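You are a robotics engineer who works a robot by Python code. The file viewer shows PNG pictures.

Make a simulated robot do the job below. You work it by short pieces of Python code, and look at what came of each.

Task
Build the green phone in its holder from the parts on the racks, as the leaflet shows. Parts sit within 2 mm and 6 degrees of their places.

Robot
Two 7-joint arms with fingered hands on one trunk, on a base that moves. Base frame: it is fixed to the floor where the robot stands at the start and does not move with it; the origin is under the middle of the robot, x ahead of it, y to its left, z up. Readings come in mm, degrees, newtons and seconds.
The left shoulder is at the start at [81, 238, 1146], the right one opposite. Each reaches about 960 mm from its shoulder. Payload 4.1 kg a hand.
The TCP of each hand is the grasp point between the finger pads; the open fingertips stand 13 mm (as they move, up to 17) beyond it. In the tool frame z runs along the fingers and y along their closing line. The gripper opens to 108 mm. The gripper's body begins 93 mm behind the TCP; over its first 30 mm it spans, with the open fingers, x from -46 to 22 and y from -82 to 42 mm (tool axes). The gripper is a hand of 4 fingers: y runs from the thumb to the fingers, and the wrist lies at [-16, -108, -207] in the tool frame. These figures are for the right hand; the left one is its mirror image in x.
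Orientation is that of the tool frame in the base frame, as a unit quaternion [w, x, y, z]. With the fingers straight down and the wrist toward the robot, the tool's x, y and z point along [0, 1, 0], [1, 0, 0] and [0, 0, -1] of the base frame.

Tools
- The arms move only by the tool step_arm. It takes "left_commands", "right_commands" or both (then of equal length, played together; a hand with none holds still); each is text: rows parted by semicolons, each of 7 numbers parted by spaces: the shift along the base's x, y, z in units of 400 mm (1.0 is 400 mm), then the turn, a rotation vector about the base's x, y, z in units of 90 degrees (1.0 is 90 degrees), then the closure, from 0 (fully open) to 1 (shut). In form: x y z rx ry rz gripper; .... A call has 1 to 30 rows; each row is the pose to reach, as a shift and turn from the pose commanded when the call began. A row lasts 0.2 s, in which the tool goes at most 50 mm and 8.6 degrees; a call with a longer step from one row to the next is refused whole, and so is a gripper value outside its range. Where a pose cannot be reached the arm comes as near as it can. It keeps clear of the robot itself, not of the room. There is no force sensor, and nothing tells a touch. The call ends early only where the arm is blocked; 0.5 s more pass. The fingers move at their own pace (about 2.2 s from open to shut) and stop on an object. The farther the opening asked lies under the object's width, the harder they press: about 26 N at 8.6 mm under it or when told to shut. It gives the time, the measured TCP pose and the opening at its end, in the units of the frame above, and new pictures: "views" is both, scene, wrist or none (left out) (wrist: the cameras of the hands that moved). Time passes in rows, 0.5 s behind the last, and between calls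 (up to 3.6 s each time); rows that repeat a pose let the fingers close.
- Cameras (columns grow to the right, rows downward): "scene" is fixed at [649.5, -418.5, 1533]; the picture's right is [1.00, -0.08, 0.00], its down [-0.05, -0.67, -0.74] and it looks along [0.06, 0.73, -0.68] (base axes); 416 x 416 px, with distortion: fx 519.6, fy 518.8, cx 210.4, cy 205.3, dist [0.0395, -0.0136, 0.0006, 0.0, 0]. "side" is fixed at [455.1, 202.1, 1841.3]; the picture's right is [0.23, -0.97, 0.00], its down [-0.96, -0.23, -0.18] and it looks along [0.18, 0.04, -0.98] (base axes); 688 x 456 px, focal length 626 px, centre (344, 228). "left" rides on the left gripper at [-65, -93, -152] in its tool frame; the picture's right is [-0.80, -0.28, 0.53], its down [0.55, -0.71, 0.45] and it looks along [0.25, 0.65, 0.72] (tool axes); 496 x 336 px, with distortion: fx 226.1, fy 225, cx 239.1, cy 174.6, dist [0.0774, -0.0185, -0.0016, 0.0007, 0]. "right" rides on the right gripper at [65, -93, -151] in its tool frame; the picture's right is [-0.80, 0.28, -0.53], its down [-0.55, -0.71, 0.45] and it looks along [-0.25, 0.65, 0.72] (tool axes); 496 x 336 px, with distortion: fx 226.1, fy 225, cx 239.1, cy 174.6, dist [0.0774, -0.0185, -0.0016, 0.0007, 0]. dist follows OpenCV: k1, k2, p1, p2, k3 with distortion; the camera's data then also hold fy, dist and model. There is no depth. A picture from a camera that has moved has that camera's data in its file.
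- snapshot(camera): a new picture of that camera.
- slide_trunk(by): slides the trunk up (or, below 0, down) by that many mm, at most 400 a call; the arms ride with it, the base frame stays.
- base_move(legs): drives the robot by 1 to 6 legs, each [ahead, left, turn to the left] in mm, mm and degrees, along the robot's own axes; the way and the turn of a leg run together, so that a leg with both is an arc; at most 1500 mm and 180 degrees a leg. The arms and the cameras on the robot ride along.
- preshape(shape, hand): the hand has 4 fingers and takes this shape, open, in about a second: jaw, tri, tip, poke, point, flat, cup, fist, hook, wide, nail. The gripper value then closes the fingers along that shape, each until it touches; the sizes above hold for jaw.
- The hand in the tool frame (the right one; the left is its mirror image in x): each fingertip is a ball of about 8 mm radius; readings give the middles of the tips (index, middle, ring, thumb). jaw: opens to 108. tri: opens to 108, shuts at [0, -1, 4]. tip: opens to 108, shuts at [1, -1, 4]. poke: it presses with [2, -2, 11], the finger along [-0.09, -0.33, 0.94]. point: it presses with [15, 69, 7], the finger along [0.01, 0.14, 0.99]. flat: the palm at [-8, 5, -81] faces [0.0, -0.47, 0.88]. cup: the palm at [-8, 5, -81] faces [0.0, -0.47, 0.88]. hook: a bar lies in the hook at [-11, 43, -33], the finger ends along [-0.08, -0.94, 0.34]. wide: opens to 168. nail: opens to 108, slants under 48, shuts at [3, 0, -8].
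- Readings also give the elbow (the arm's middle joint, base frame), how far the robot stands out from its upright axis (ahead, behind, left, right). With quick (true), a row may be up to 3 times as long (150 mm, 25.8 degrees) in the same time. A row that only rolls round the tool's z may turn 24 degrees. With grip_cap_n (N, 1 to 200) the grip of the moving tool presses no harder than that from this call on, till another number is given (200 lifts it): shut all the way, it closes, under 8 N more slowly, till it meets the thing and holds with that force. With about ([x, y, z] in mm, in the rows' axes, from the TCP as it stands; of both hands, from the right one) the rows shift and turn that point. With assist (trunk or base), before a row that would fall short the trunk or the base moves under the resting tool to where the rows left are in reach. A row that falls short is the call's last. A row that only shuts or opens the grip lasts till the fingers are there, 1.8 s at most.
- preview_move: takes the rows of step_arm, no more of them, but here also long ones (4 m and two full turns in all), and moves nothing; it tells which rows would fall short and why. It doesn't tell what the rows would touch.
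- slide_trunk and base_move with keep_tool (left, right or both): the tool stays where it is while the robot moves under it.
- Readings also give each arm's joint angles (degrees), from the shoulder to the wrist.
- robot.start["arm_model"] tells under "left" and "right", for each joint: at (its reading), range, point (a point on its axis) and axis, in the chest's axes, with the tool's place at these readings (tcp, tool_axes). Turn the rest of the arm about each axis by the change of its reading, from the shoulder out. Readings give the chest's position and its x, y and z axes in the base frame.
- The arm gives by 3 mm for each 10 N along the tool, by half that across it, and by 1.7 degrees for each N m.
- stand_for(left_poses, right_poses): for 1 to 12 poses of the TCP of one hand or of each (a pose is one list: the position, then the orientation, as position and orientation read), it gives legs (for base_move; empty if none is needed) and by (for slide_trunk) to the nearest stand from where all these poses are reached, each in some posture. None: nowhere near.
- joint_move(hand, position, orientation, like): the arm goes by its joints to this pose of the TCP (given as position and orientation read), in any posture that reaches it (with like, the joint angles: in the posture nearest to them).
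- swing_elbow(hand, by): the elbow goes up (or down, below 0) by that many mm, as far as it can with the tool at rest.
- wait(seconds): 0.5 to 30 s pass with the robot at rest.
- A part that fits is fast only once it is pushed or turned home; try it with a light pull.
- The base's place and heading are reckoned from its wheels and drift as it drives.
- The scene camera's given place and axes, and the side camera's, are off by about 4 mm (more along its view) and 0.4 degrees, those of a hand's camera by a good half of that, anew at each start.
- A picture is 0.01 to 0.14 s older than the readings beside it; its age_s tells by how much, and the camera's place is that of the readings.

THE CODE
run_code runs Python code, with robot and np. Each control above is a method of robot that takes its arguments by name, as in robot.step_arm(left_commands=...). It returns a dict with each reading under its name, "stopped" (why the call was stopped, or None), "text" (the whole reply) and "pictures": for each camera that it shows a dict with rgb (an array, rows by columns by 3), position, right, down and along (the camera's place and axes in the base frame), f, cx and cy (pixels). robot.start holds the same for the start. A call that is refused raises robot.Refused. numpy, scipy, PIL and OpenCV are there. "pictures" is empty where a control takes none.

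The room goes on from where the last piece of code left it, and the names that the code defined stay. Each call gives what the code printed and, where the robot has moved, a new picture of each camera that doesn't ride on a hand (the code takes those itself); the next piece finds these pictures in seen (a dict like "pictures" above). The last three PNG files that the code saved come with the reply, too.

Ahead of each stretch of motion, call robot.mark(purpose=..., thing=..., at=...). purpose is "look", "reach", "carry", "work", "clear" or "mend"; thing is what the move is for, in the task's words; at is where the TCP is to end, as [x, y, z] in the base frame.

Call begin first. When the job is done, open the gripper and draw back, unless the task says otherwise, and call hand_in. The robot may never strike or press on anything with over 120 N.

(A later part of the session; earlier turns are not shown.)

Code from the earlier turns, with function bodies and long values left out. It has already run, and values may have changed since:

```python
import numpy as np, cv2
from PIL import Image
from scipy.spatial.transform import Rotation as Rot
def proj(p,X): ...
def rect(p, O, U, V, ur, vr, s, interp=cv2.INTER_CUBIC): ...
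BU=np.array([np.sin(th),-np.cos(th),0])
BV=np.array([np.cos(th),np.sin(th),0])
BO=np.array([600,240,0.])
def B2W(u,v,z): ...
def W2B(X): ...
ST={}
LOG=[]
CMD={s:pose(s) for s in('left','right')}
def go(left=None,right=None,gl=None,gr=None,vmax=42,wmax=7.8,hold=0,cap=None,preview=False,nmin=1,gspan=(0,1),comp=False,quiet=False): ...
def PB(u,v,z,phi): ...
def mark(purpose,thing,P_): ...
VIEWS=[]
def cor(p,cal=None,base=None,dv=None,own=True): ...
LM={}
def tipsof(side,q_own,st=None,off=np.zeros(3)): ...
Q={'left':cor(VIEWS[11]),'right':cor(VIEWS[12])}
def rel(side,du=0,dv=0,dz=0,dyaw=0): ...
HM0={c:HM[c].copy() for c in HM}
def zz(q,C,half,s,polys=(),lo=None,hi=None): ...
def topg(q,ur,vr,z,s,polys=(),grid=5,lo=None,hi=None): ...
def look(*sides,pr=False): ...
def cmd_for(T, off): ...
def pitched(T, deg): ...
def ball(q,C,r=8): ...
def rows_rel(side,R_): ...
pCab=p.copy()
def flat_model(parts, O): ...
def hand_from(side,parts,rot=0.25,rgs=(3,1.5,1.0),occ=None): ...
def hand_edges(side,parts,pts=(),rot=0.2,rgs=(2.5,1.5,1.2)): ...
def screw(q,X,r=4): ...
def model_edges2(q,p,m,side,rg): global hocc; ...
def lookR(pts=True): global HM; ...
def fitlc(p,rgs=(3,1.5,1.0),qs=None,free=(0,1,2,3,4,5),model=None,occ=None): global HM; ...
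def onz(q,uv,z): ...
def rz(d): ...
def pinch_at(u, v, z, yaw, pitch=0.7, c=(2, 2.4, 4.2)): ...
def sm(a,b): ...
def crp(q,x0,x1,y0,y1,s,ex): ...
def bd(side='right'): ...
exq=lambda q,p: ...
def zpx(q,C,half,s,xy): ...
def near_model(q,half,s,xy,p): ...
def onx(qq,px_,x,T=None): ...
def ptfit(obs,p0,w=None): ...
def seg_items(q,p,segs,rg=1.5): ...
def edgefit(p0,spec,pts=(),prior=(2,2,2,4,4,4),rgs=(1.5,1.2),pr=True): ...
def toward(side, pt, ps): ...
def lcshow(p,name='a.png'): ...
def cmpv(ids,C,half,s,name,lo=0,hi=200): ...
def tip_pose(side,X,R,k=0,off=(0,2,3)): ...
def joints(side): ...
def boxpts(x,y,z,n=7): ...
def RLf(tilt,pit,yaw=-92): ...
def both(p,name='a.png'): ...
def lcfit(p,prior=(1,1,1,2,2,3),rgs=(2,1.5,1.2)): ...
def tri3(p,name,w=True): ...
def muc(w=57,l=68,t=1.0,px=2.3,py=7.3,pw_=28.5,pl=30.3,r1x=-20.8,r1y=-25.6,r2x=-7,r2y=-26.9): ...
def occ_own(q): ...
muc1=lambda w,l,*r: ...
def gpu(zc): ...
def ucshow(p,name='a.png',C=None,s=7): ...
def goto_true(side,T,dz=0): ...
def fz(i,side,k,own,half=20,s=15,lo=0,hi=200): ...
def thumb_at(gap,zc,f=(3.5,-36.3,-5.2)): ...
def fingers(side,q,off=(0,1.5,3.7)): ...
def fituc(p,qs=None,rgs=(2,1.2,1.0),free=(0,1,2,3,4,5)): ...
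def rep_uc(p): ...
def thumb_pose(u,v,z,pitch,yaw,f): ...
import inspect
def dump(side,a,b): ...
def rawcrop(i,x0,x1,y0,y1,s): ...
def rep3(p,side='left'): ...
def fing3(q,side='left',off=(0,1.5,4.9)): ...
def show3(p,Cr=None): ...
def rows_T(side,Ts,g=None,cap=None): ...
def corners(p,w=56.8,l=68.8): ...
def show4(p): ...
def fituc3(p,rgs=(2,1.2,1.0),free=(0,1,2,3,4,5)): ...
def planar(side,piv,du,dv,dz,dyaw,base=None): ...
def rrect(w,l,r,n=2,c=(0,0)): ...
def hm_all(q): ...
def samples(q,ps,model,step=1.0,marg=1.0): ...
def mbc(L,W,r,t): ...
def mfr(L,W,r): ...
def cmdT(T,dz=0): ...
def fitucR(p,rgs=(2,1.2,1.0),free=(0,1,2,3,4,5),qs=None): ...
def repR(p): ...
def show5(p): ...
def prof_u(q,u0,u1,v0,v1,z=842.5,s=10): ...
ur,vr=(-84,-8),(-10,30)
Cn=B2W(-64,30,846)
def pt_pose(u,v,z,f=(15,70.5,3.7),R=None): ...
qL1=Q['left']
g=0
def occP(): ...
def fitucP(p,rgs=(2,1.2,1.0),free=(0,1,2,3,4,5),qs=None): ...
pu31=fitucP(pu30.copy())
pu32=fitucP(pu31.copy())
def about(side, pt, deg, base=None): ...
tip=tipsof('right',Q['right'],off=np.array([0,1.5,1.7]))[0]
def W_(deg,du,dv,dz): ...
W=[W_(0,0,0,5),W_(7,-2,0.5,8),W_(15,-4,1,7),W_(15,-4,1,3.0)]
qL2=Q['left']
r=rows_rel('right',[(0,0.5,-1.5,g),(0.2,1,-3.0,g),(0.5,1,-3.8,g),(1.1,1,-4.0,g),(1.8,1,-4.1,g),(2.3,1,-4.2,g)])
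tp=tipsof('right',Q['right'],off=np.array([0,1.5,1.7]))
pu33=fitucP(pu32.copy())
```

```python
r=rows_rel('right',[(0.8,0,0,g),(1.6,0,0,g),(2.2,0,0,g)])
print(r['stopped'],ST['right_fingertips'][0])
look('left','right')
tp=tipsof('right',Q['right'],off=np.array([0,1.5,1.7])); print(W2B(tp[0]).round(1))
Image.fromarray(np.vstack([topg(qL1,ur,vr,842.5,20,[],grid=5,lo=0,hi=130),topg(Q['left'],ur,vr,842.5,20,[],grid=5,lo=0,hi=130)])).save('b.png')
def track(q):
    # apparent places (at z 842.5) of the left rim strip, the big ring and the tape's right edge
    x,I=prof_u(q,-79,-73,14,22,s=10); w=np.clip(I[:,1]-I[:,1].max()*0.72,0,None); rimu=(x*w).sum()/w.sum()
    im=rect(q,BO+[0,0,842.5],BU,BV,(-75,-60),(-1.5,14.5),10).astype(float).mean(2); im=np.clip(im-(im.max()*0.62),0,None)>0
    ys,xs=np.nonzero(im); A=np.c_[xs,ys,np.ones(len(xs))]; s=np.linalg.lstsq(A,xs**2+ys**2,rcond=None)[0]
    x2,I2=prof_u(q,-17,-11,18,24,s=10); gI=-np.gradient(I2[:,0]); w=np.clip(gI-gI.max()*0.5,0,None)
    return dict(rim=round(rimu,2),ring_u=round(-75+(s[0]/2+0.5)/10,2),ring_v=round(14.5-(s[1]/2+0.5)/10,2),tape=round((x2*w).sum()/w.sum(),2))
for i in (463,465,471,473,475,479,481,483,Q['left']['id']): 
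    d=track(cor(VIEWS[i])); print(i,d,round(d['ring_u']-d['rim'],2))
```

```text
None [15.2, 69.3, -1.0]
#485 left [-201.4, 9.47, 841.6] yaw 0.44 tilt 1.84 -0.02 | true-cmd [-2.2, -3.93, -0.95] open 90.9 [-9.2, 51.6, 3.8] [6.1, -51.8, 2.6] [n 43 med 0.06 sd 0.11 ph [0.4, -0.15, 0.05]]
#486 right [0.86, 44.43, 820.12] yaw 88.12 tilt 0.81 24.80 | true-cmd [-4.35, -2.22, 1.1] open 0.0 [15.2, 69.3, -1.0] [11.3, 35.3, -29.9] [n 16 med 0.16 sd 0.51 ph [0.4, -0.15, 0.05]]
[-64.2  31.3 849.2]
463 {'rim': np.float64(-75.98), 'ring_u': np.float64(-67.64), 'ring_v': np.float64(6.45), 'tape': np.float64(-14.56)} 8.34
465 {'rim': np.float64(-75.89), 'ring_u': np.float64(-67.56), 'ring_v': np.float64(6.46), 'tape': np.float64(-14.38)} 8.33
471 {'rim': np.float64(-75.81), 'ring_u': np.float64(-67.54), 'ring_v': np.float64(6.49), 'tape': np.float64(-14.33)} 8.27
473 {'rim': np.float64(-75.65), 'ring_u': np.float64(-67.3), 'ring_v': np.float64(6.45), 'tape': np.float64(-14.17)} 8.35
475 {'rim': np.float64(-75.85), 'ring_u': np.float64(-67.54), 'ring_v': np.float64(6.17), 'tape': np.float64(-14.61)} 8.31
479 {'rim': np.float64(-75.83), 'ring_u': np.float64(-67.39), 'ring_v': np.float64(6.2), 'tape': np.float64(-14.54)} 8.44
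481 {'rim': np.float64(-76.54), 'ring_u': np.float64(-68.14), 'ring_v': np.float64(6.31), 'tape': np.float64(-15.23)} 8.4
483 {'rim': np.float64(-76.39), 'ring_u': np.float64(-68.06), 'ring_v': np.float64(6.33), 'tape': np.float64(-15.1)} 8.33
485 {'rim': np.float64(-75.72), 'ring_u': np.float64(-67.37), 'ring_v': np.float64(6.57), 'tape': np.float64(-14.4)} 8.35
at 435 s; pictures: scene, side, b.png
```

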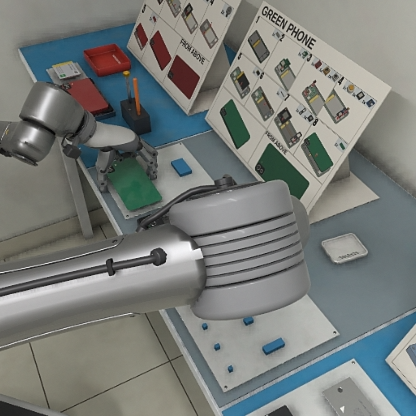

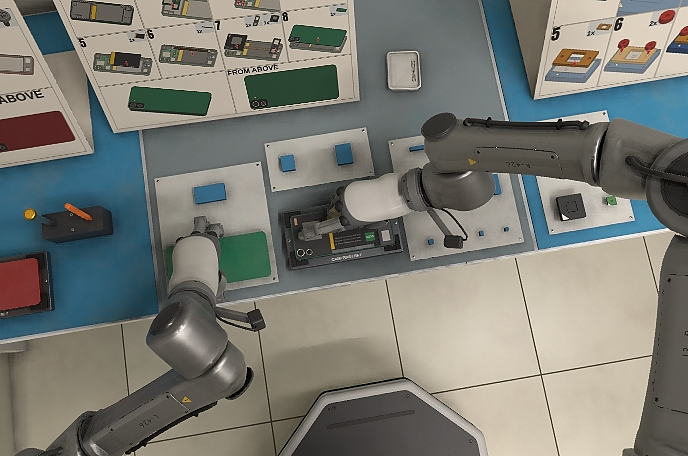

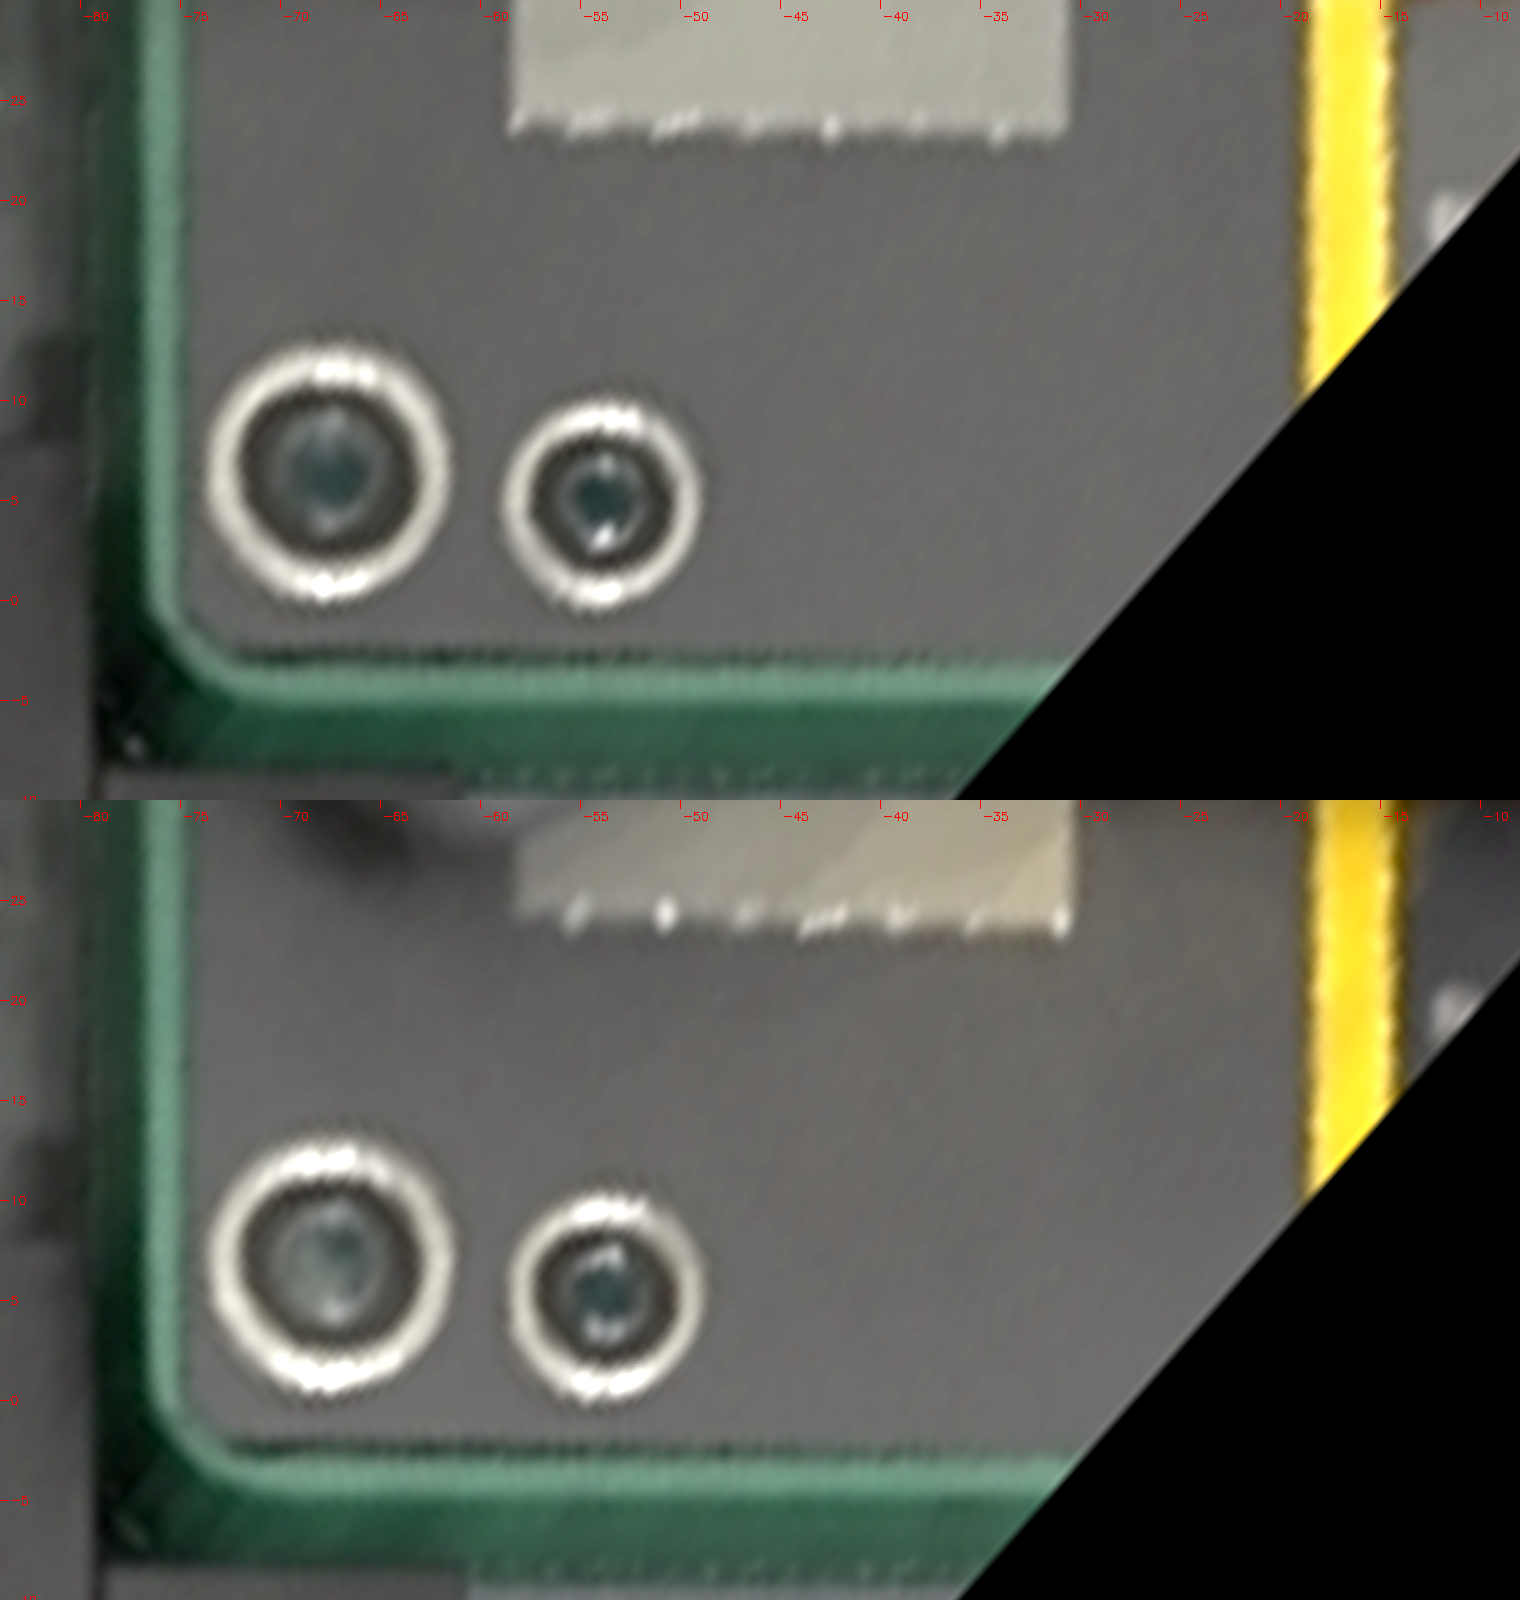

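```python
r=rows_rel('right',[(0.8,0,0,g),(1.6,0,0,g),(2.2,0,0,g)])
print(r['stopped'],ST['right_fingertips'][0])
look('left','right')
tp=tipsof('right',Q['right'],off=np.array([0,1.5,1.7])); print(W2B(tp[0]).round(1))
d=track(Q['left']); print(d,round(d['ring_u']-d['rim'],2))
Image.fromarray(np.hstack([zz(q_,Cn,(48,40),10,[],lo=10,hi=130) for q_ in (cor(VIEWS[485]),Q['left'])])).save('a.png')
```

```text
None [15.0, 68.3, -0.1]
#487 left [-201.45, 9.52, 841.66] yaw 0.44 tilt 1.83 -0.03 | true-cmd [-2.25, -3.88, -0.89] open 90.9 [-9.2, 51.6, 3.8] [6.1, -51.8, 2.6] [n 43 med 0.07 sd 0.11 ph [0.4, -0.15, 0.05]]
#488 right [3.6, 44.47, 821.07] yaw 88.08 tilt 0.80 24.86 | true-cmd [-3.82, -2.18, 2.06] open 0.0 [15.0, 68.3, -0.1] [11.3, 33.7, -29.1] [n 16 med 0.18 sd 0.53 ph [0.4, -0.15, 0.05]]
[-60.9  31.6 849. ]
{'rim': np.float64(-75.72), 'ring_u': np.float64(-67.42), 'ring_v': np.float64(6.55), 'tape': np.float64(-14.39)} 8.3
at 436 s; pictures: scene, side, a.png
```

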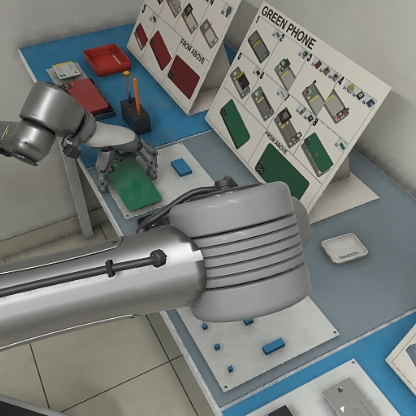

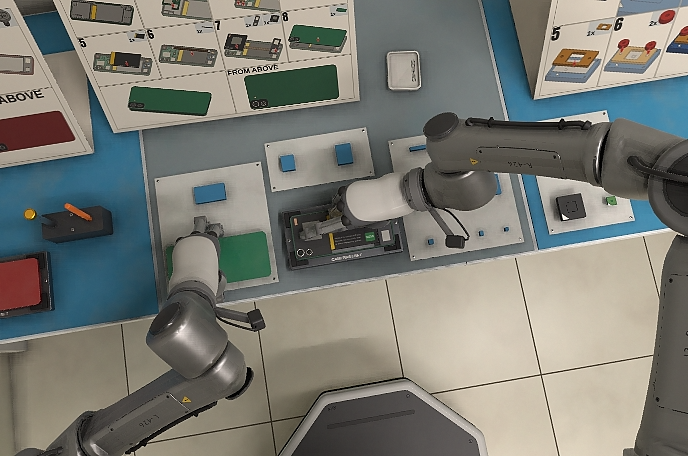

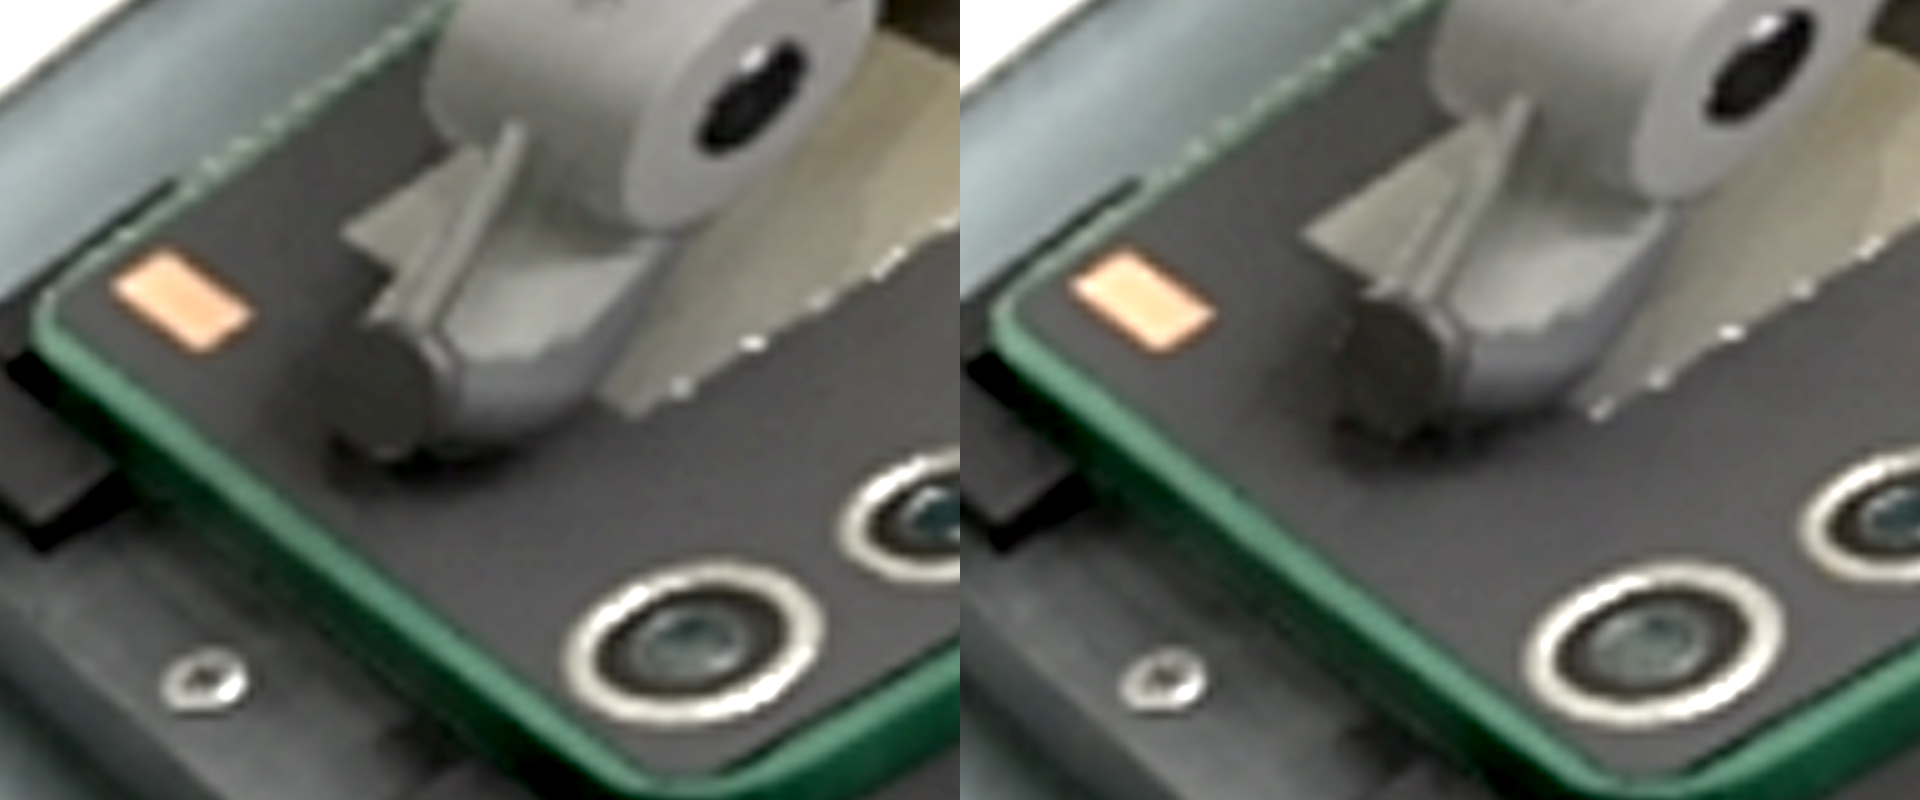

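```python
print(LM['lf0'].keys())
P=np.array([LM['lf%d'%i]['X'] if 'X' in LM['lf%d'%i] else LM['lf%d'%i][list(LM['lf0'].keys())[0]] for i in range(20)],float)
print(np.array([W2B(p) for p in P]).round(0).tolist())
c0=P.mean(0); U,S_,Vt=np.linalg.svd(P-c0); nL=Vt[2]; print(S_.round(1),W2B(c0),nL)
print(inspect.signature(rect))
```

```text
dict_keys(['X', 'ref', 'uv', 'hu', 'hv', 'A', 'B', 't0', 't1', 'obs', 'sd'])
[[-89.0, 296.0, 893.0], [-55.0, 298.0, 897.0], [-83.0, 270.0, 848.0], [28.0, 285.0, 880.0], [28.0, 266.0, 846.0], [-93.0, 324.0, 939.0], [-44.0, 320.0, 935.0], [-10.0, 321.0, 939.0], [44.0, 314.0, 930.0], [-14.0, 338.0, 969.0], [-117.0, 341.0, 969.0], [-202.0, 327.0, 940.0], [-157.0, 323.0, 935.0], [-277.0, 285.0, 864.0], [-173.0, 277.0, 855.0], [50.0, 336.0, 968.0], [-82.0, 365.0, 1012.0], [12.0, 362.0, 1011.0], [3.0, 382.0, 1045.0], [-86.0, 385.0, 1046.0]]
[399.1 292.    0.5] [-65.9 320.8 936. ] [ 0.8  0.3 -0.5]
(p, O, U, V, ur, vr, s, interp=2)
at 436 s; pictures: none, as the robot has not moved
```

```python
nL=nL*np.sign(nL[2]); Ul=np.cross([0,0,1.],nL); Ul/=np.linalg.norm(Ul); Ul*=np.sign(Ul@BU); Vl=np.cross(nL,Ul); Vl*=np.sign(Vl[2])
uvL=np.c_[(P-c0)@Ul,(P-c0)@Vl]; print(uvL.min(0),uvL.max(0))
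def best_views(x,y,n=3):
    X=c0+x*Ul+y*Vl; out=[]
    for i,p in enumerate(VIEWS):
        if p['cam'] not in('left','right'): continue
        q=cor(p); d=X-q['position']; D=np.linalg.norm(d); ca=d@q['along']/D
        if ca<0.6: continue
        ok=True
        for dx,dy in((0,0),(-45,-35),(45,-35),(45,35),(-45,35)):
            uv=proj(q,X+dx*Ul+dy*Vl)[0]
            if not(2<uv[0]<494 and 2<uv[1]<334) or HM0[p['cam']][int(uv[1]),int(uv[0])]!=0: ok=False
        if ok: out.append((abs(d@nL)/D/D**2/ca**2*(1.5 if p['cam']=='left' else 1),i))
    return [i for _,i in sorted(out,reverse=True)[:n]]
ims=[]
for x,y in((-150,15),(-60,15),(30,15),(110,15)):
    ids=best_views(x,y,12); print(x,y,ids)
    ims.append([rect(cor(VIEWS[i]),c0,Ul,Vl,(x-60,x+60),(y-55,y+55),4) for i in (ids[0],ids[-1])] if ids else [np.zeros((440,480,3),np.uint8)]*2)
Image.fromarray(np.vstack([np.hstack([a[k] for a in ims]) for k in(0,1)])).save('a.png')
```

```text
[-209.8 -104.4] [115.3 126.7]
-150 15 [197, 195, 205, 207, 209, 203, 199, 201, 451, 453, 455, 447]
-60 15 [449, 447, 461, 459, 457, 7, 290]
30 15 [7, 4, 173]
110 15 [445, 70, 66, 68, 64, 72, 62, 316, 318, 426, 424, 416]
at 436 s; pictures: a.png
```

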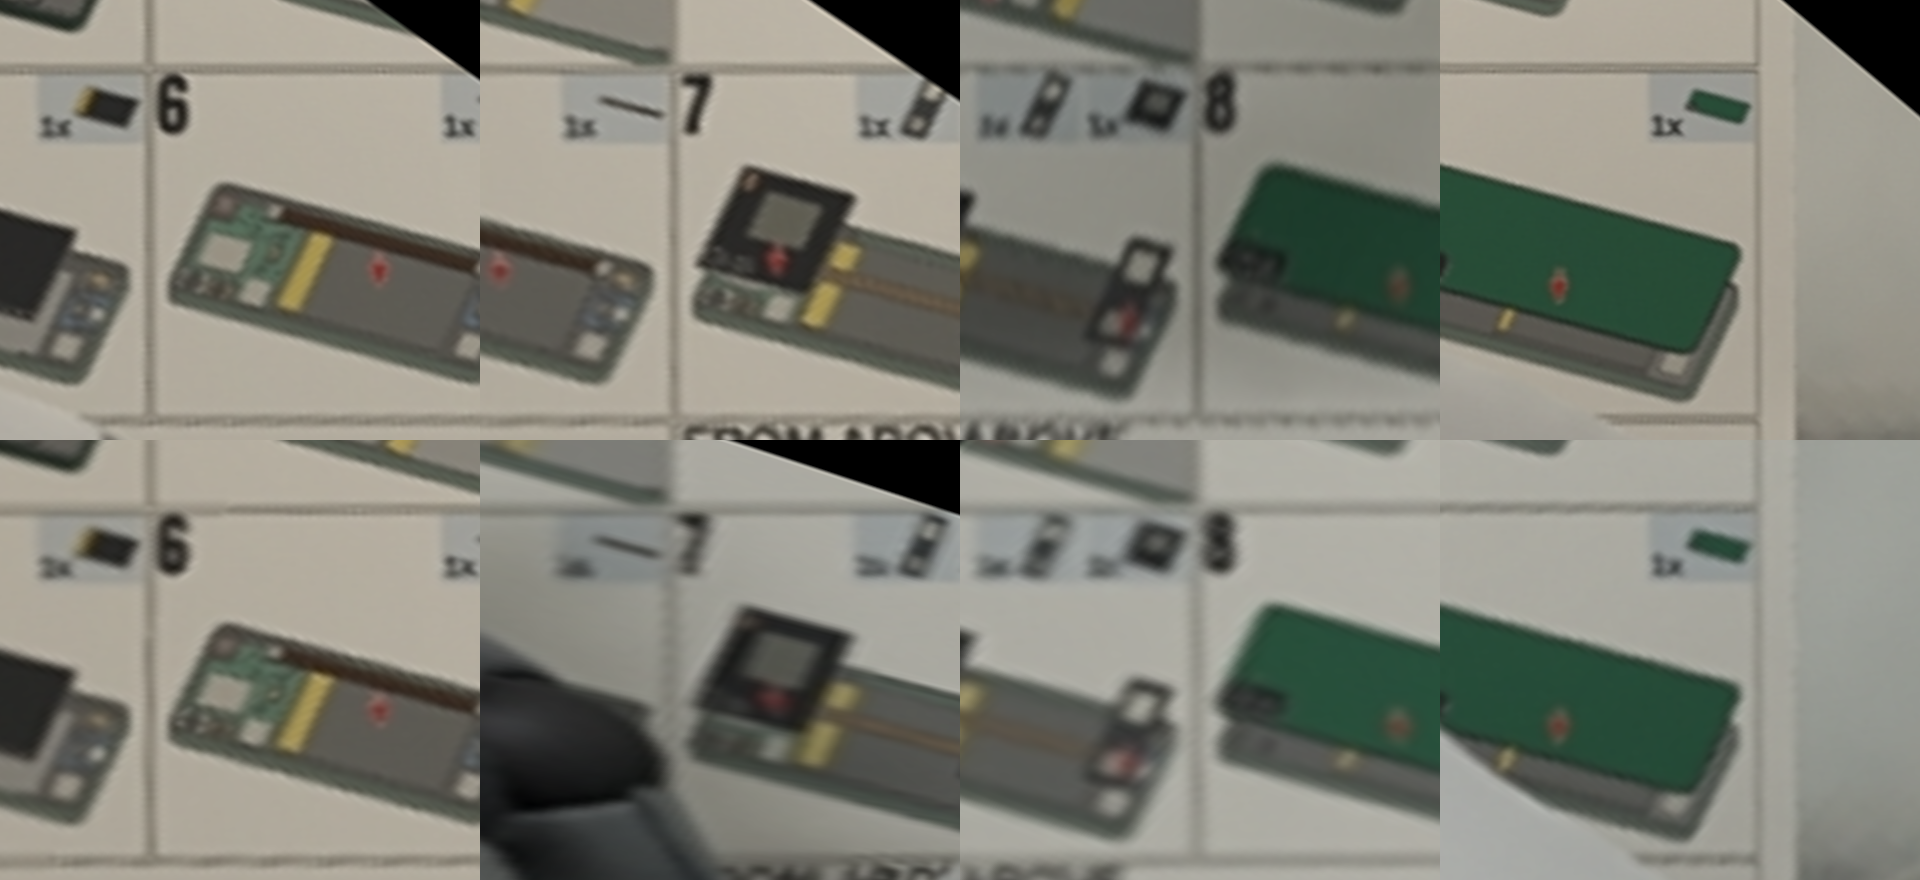

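```python
dump('right',294,323)
for l in LOG:
    if 258<l[0]['clock']<281: print(l[0]['clock'],W2B(l[1]['right'][0]).round(1),W2B(np.array(l[0]['right_position'])).round(1),round(l[2]['right'],2),l[0]['right_opening'])
print(pCab)
```

```text
294 260.1 [130.28, 133.35, 851.17] yaw 89.86 tilt -0.18 2.73 op 0.2 idx [118.8 130.7 854.6] mid [134.6 142.5 905.8] thb [138.  131.9 855.5] ringz -66.0
296 264.0 [71.91, 33.97, 852.07] yaw -3.93 tilt 3.47 4.46 op 1.0 idx [ 70.2  45.5 855.8] mid [ 85.3  28.1 906.6] thb [ 70.4  26.3 856.4] ringz -66.6
298 265.4 [70.88, 35.15, 846.12] yaw -3.56 tilt 4.11 8.52 op 0.7 idx [ 69.4  46.6 850.1] mid [ 88.1  29.  898.2] thb [ 69.7  27.4 850.5] ringz -66.6
300 265.9 [71.25, 34.2, 843.31] yaw -3.04 tilt 4.08 8.77 op 0.8 idx [ 69.6  45.7 847.3] mid [ 88.7  28.2 895.4] thb [ 70.2  26.5 847.7] ringz -66.6
302 266.4 [70.79, 35.76, 843.35] yaw -3.06 tilt 3.95 8.66 op 0.7 idx [ 69.2  47.2 847.3] mid [ 88.2  29.8 895.4] thb [ 69.7  28.  847.7] ringz -66.6
304 266.8 [71.09, 35.39, 843.45] yaw -3.09 tilt 4.02 8.67 op 0.7 idx [ 69.5  46.9 847.4] mid [ 88.5  29.4 895.5] thb [ 70.   27.7 847.8] ringz -66.6
306 267.6 [70.94, 34.61, 843.52] yaw -3.07 tilt 4.07 8.72 op 0.7 idx [ 69.3  46.1 847.5] mid [ 88.4  28.6 895.6] thb [ 69.9  26.9 847.9] ringz -66.6
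308 268.3 [70.06, 35.07, 843.03] yaw -3.09 tilt 4.05 8.66 op 1.4 idx [ 68.5  46.5 847. ] mid [ 87.4  29.1 895.1] thb [ 68.7  26.9 848.5] ringz -66.6
310 268.9 [71.18, 35.39, 843.34] yaw -3.04 tilt 3.98 8.72 op 0.8 idx [ 69.6  46.9 847.3] mid [ 87.6  29.2 896.2] thb [ 69.2  27.2 846.7] ringz -66.6
312 271.5 [70.3, 34.32, 852.09] yaw -3.02 tilt 4.07 8.73 op 11.0 idx [ 69.5  48.7 855.8] mid [ 86.2  28.  897.9] thb [ 69.5  20.9 856.9] ringz -60.5
314 273.1 [-35.72, 35.65, 848.22] yaw -0.16 tilt 3.38 -0.23 op 10.9 idx [-37.7  50.  851.6] mid [-27.   30.2 896. ] thb [-36.8  22.2 853. ] ringz -60.5
316 274.2 [-34.75, 36.04, 846.15] yaw -0.15 tilt 3.35 -0.18 op 10.9 idx [-36.7  50.4 849.5] mid [-26.   30.6 893.9] thb [-35.8  22.6 851. ] ringz -60.5
318 275.3 [-34.59, 33.15, 843.26] yaw -0.17 tilt 3.44 -0.10 op 10.9 idx [-36.6  47.5 846.6] mid [-25.8  27.6 891. ] thb [-35.6  19.7 848.1] ringz -60.5
320 276.1 [-34.6, 31.04, 842.88] yaw -0.15 tilt 3.42 -0.13 op 10.9 idx [-36.6  45.4 846.2] mid [-25.8  25.6 890.7] thb [-35.6  17.6 847.7] ringz -60.5
322 280.9 [204.3, 62.36, 843.81] yaw -100.99 tilt -1.03 -2.30 op 22.8 idx [225.3  61.  847.7] mid [197.4  54.1 890.7] thb [186.1  66.3 847.7] ringz -60.5
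260.1 [130.8 132.6 851.7] [128.1 131.8 851.6] 1.0 0.2
264.0 [ 73.5  36.3 853.6] [ 71.9  35.2 853.9] 1.0 1.0
265.4 [ 72.9  37.3 845.6] [ 70.4  35.8 847. ] 1.0 0.7
265.9 [ 72.9  36.8 843.7] [ 70.8  35.  845. ] 1.0 0.8
266.4 [ 72.8  37.5 843.9] [ 70.1  38.  844.7] 1.0 0.7
266.8 [ 72.8  37.2 843.9] [ 70.5  37.6 845.2] 1.0 0.7
267.6 [ 72.8  36.6 843.9] [ 71.7  35.9 844.1] 1.0 0.7
268.3 [ 72.8  36.6 842.6] [ 69.5  35.5 844. ] 1.0 1.4
268.9 [ 73.   36.5 843.7] [ 70.8  37.2 844.1] 1.0 0.8
271.5 [ 73.   36.5 853.7] [ 69.4  34.4 854.5] 0.91 11.0
273.1 [-32.5  37.8 851.4] [-36.2  35.5 849.9] 0.91 10.9
274.2 [-31.8  38.1 846.8] [-34.1  36.6 847.6] 0.91 10.9
275.3 [-31.8  34.5 844.2] [-34.2  34.6 844.6] 0.91 10.9
276.1 [-31.8  32.8 844.2] [-34.2  32.8 843.5] 0.91 10.9
277.5 [-31.8  35.6 854.2] [-34.5  34.4 853.5] 0.91 10.9
280.9 [208.3  60.8 844.5] [205.9  59.7 845.4] 0.78 22.8
[ 16.1  38.  840.9   0.9   1.5   0. ]
at 436 s; pictures: none, as the robot has not moved
```

```python
R10=pitched(PB(0,0,0,88),10)[1]
dR_=CMD['right'][1]@Q['right']['tool'][1].T
def tipcmd(u,v,ztop,over,R=R10):
    # command that sets the stretched index on a surface at ztop with this much overtravel (calibrated on the upper cover)
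    T=(B2W(u+70.7,v+12.4,ztop-4.1-over),R)
    return cmd_for(T,(0.4,-1.2,-1.25))
mark('work','battery',tipcmd(28,17,840.5,0))
tip=tipsof('right',Q['right'],off=np.array([0,1.5,1.7]))[0]
W=[rel('right',-1.5,0,6),rel('right',0,0,14),tipcmd(10,20,840.5,-16),tipcmd(28,17,840.5,-9),tipcmd(28,17,840.5,-2),tipcmd(28,17,840.5,3.3)]
go(right=W,preview=True)
r=go(right=W,vmax=22,nmin=10,quiet=True); print(r['stopped'],ST['right_fingertips'][0])
look('left','right')
tp=tipsof('right',Q['right'],off=np.array([0,1.5,3.7])); print(W2B(tp[0]).round(1))
print(track(Q['left']))
Image.fromarray(np.hstack([Q['left']['rgb'],Q['right']['rgb']])).resize((1984,672),Image.BICUBIC).save('b.png')
```

```text
6 rows every row is in reach
right fingertips at the last pose, as now bent (base frame): [[626.0, 220.0, 846.0], [681.0, 150.0, 893.0], [697.0, 152.0, 898.0], [644.0, 186.0, 869.0]]
None [15.6, 69.3, -0.8]
#489 left [-200.96, 9.57, 841.61] yaw 0.44 tilt 1.84 -0.04 | true-cmd [-1.76, -3.83, -0.94] open 90.9 [-9.2, 51.6, 3.8] [6.1, -51.8, 2.6] [n 41 med 0.06 sd 0.17 ph [0.4, -0.15, 0.05]]
#490 right [97.84, 29.19, 836.04] yaw 87.98 tilt 0.43 10.67 | true-cmd [-0.46, -1.41, 1.69] open 0.0 [15.6, 69.3, -0.8] [10.8, 33.4, -27.6] [n 21 med 0.06 sd 0.48 ph [0.4, -0.15, 0.05]]
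[ 27.2  16.1 846.3]
{'rim': np.float64(-75.96), 'ring_u': np.float64(-67.65), 'ring_v': np.float64(6.71), 'tape': np.float64(-14.74)}
at 439 s; pictures: scene, side, b.png
```

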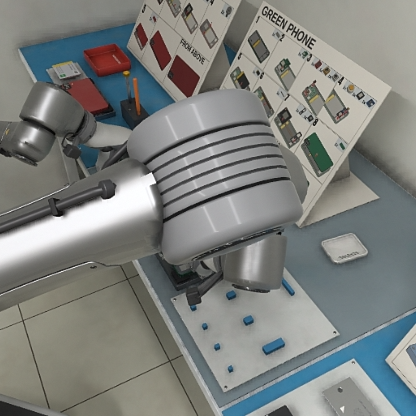

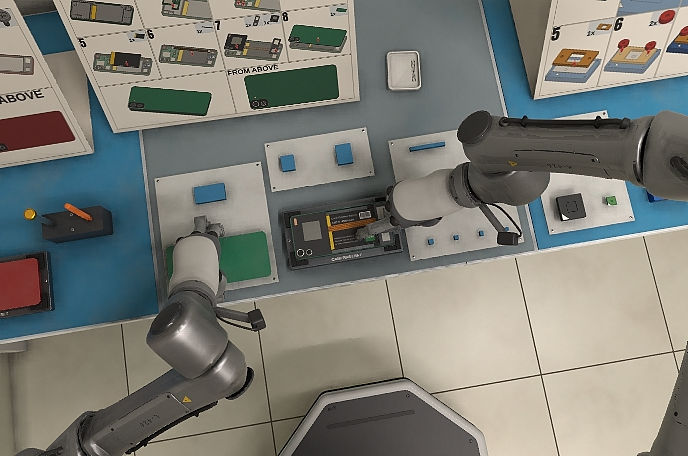

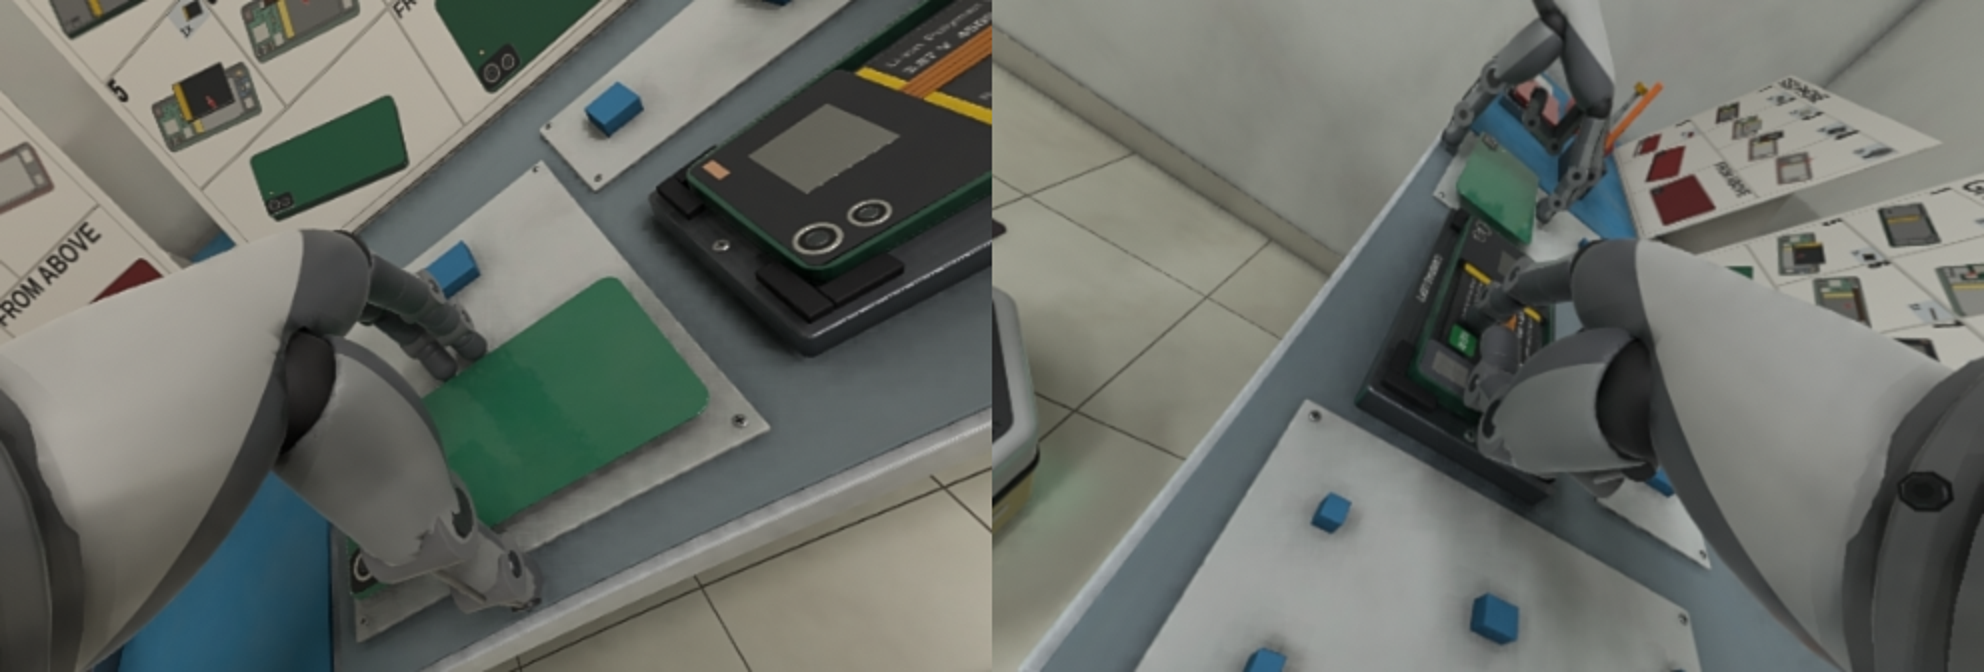

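```python
def cabv(q,u0=-10,u1=-2,z=840.9):
    im=rect(q,BO+[0,0,z],BU,BV,(u0,u1),(26,48),10).astype(float); I=(im[...,0]-im[...,2]).mean(1); v=48-(np.arange(len(I))+0.5)/10
    m=I>0.5*np.percentile(I,90); return round(float(v[m].min()),2),round(float(v[m].max()),2)
print([cabv(cor(VIEWS[i])) for i in(463,475,489)])
mark('work','flex cable',tipcmd(12,38,840.9,0))
W=[tipcmd(28,17,840.5,-5),tipcmd(24,22,840.5,-10),tipcmd(13,37,840.9,-9),tipcmd(12,38.3,840.9,-5),tipcmd(12,38.3,840.9,-2.2)]
r=go(right=W,vmax=14,nmin=6,quiet=True); print(r['stopped'],ST['right_fingertips'][0])
look('left','right')
tp=tipsof('right',Q['right'],off=np.array([0,1.5,3.7])); print(W2B(tp[0]).round(1),cabv(Q['left']))
Cc=B2W(5,38,843)
Image.fromarray(np.hstack([zz(Q['left'],Cc,(48,40),10,[],lo=10,hi=170),zz(Q['right'],Cc,(48,40),10,[],lo=10,hi=170)])).save('a.png')
```

```text
[(32.55, 42.05), (32.45, 41.85), (32.85, 42.35)]
None [14.9, 68.3, -0.4]
#491 left [-200.99, 9.74, 841.57] yaw 0.42 tilt 1.85 -0.06 | true-cmd [-1.79, -3.66, -0.98] open 90.9 [-9.2, 51.6, 3.8] [6.1, -51.8, 2.6] [n 41 med 0.07 sd 0.17 ph [0.4, -0.15, 0.05]]
#492 right [80.35, 50.41, 839.29] yaw 88.06 tilt 0.30 9.89 | true-cmd [-1.95, -1.49, -0.96] open 0.0 [14.9, 68.3, -0.4] [10.8, 33.4, -27.6] [n 20 med 0.08 sd 0.48 ph [0.4, -0.15, 0.05]]
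[ 10.6  37.9 848. ] (32.85, 42.35)
at 440 s; pictures: scene, side, a.png
```

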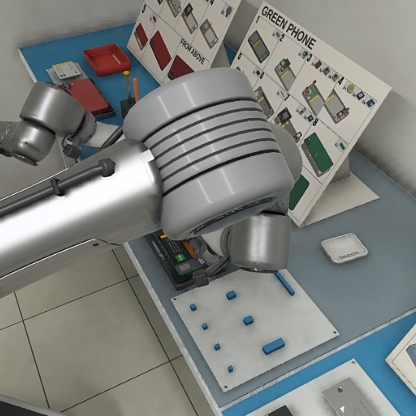

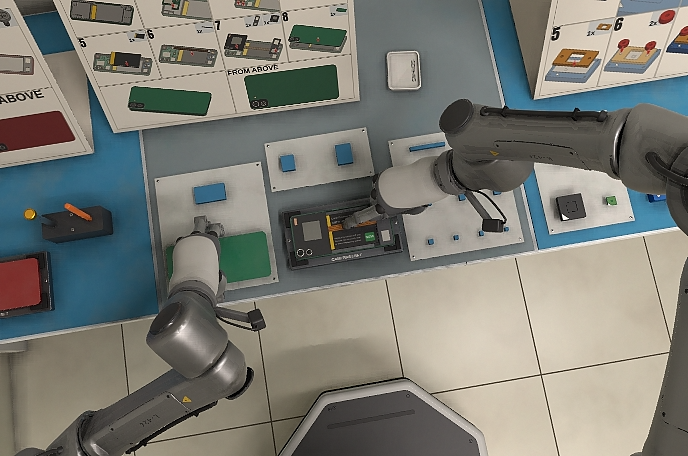

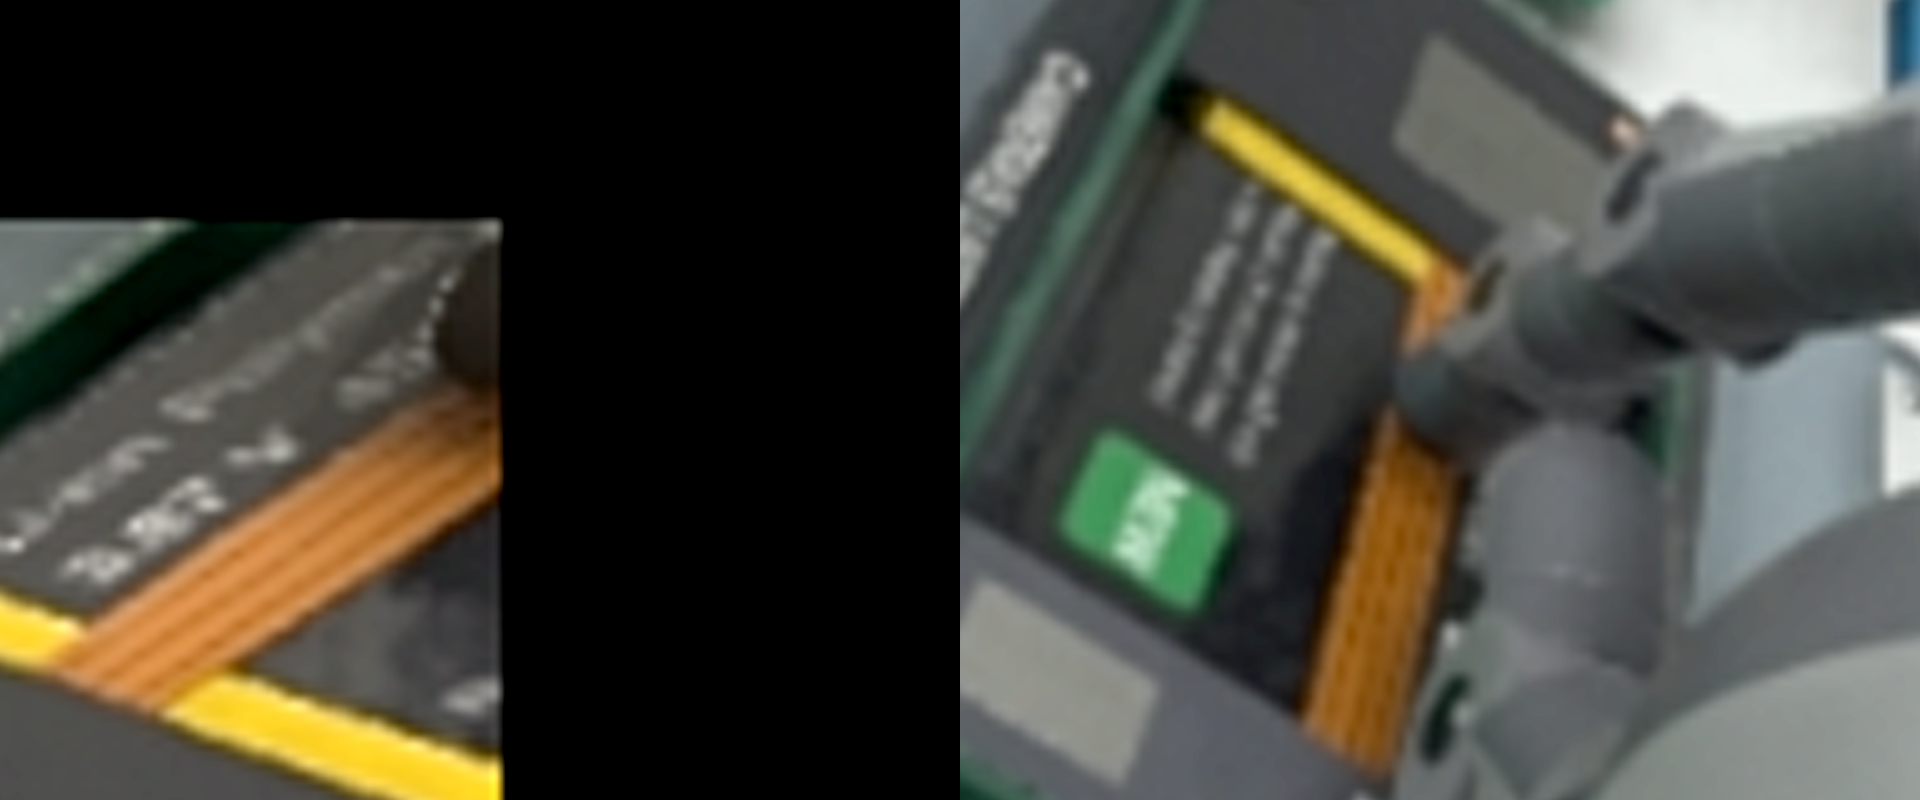

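```python
qa_=Q['left']
r=rows_rel('right',[(0,0,-1.2,g),(0,0,-2.2,g),(0,0,-3.2,g),(0,0,-4.0,g),(0,0,-4.2,g)])
print(r['stopped'],ST['right_fingertips'][0])
look('left','right')
tp=tipsof('right',Q['right'],off=np.array([0,1.5,3.7])); print(W2B(tp[0]).round(1),cabv(Q['left']),track(Q['left']))
Image.fromarray(np.hstack([zz(qa_,Cc,(24,24),16,[],lo=10,hi=170),zz(Q['left'],Cc,(24,24),16,[],lo=10,hi=170)])).save('a.png')
```

```text
None [15.0, 68.0, -1.1]
#493 left [-201.22, 9.66, 841.49] yaw 0.44 tilt 1.82 -0.04 | true-cmd [-2.02, -3.74, -1.06] open 90.9 [-9.2, 51.6, 3.8] [6.1, -51.8, 2.6] [n 41 med 0.06 sd 0.16 ph [0.4, -0.15, 0.05]]
#494 right [82.02, 51.16, 836.77] yaw 88.16 tilt 0.49 10.43 | true-cmd [-0.28, -0.74, 0.72] open 0.0 [15.0, 68.0, -1.1] [10.8, 33.4, -27.6] [n 25 med 0.12 sd 0.39 ph [0.4, -0.15, 0.05]]
[ 12.8  38.4 846.8] (32.85, 42.35) {'rim': np.float64(-75.92), 'ring_u': np.float64(-67.63), 'ring_v': np.float64(6.75), 'tape': np.float64(-14.62)}
at 442 s; pictures: scene, side, a.png
```

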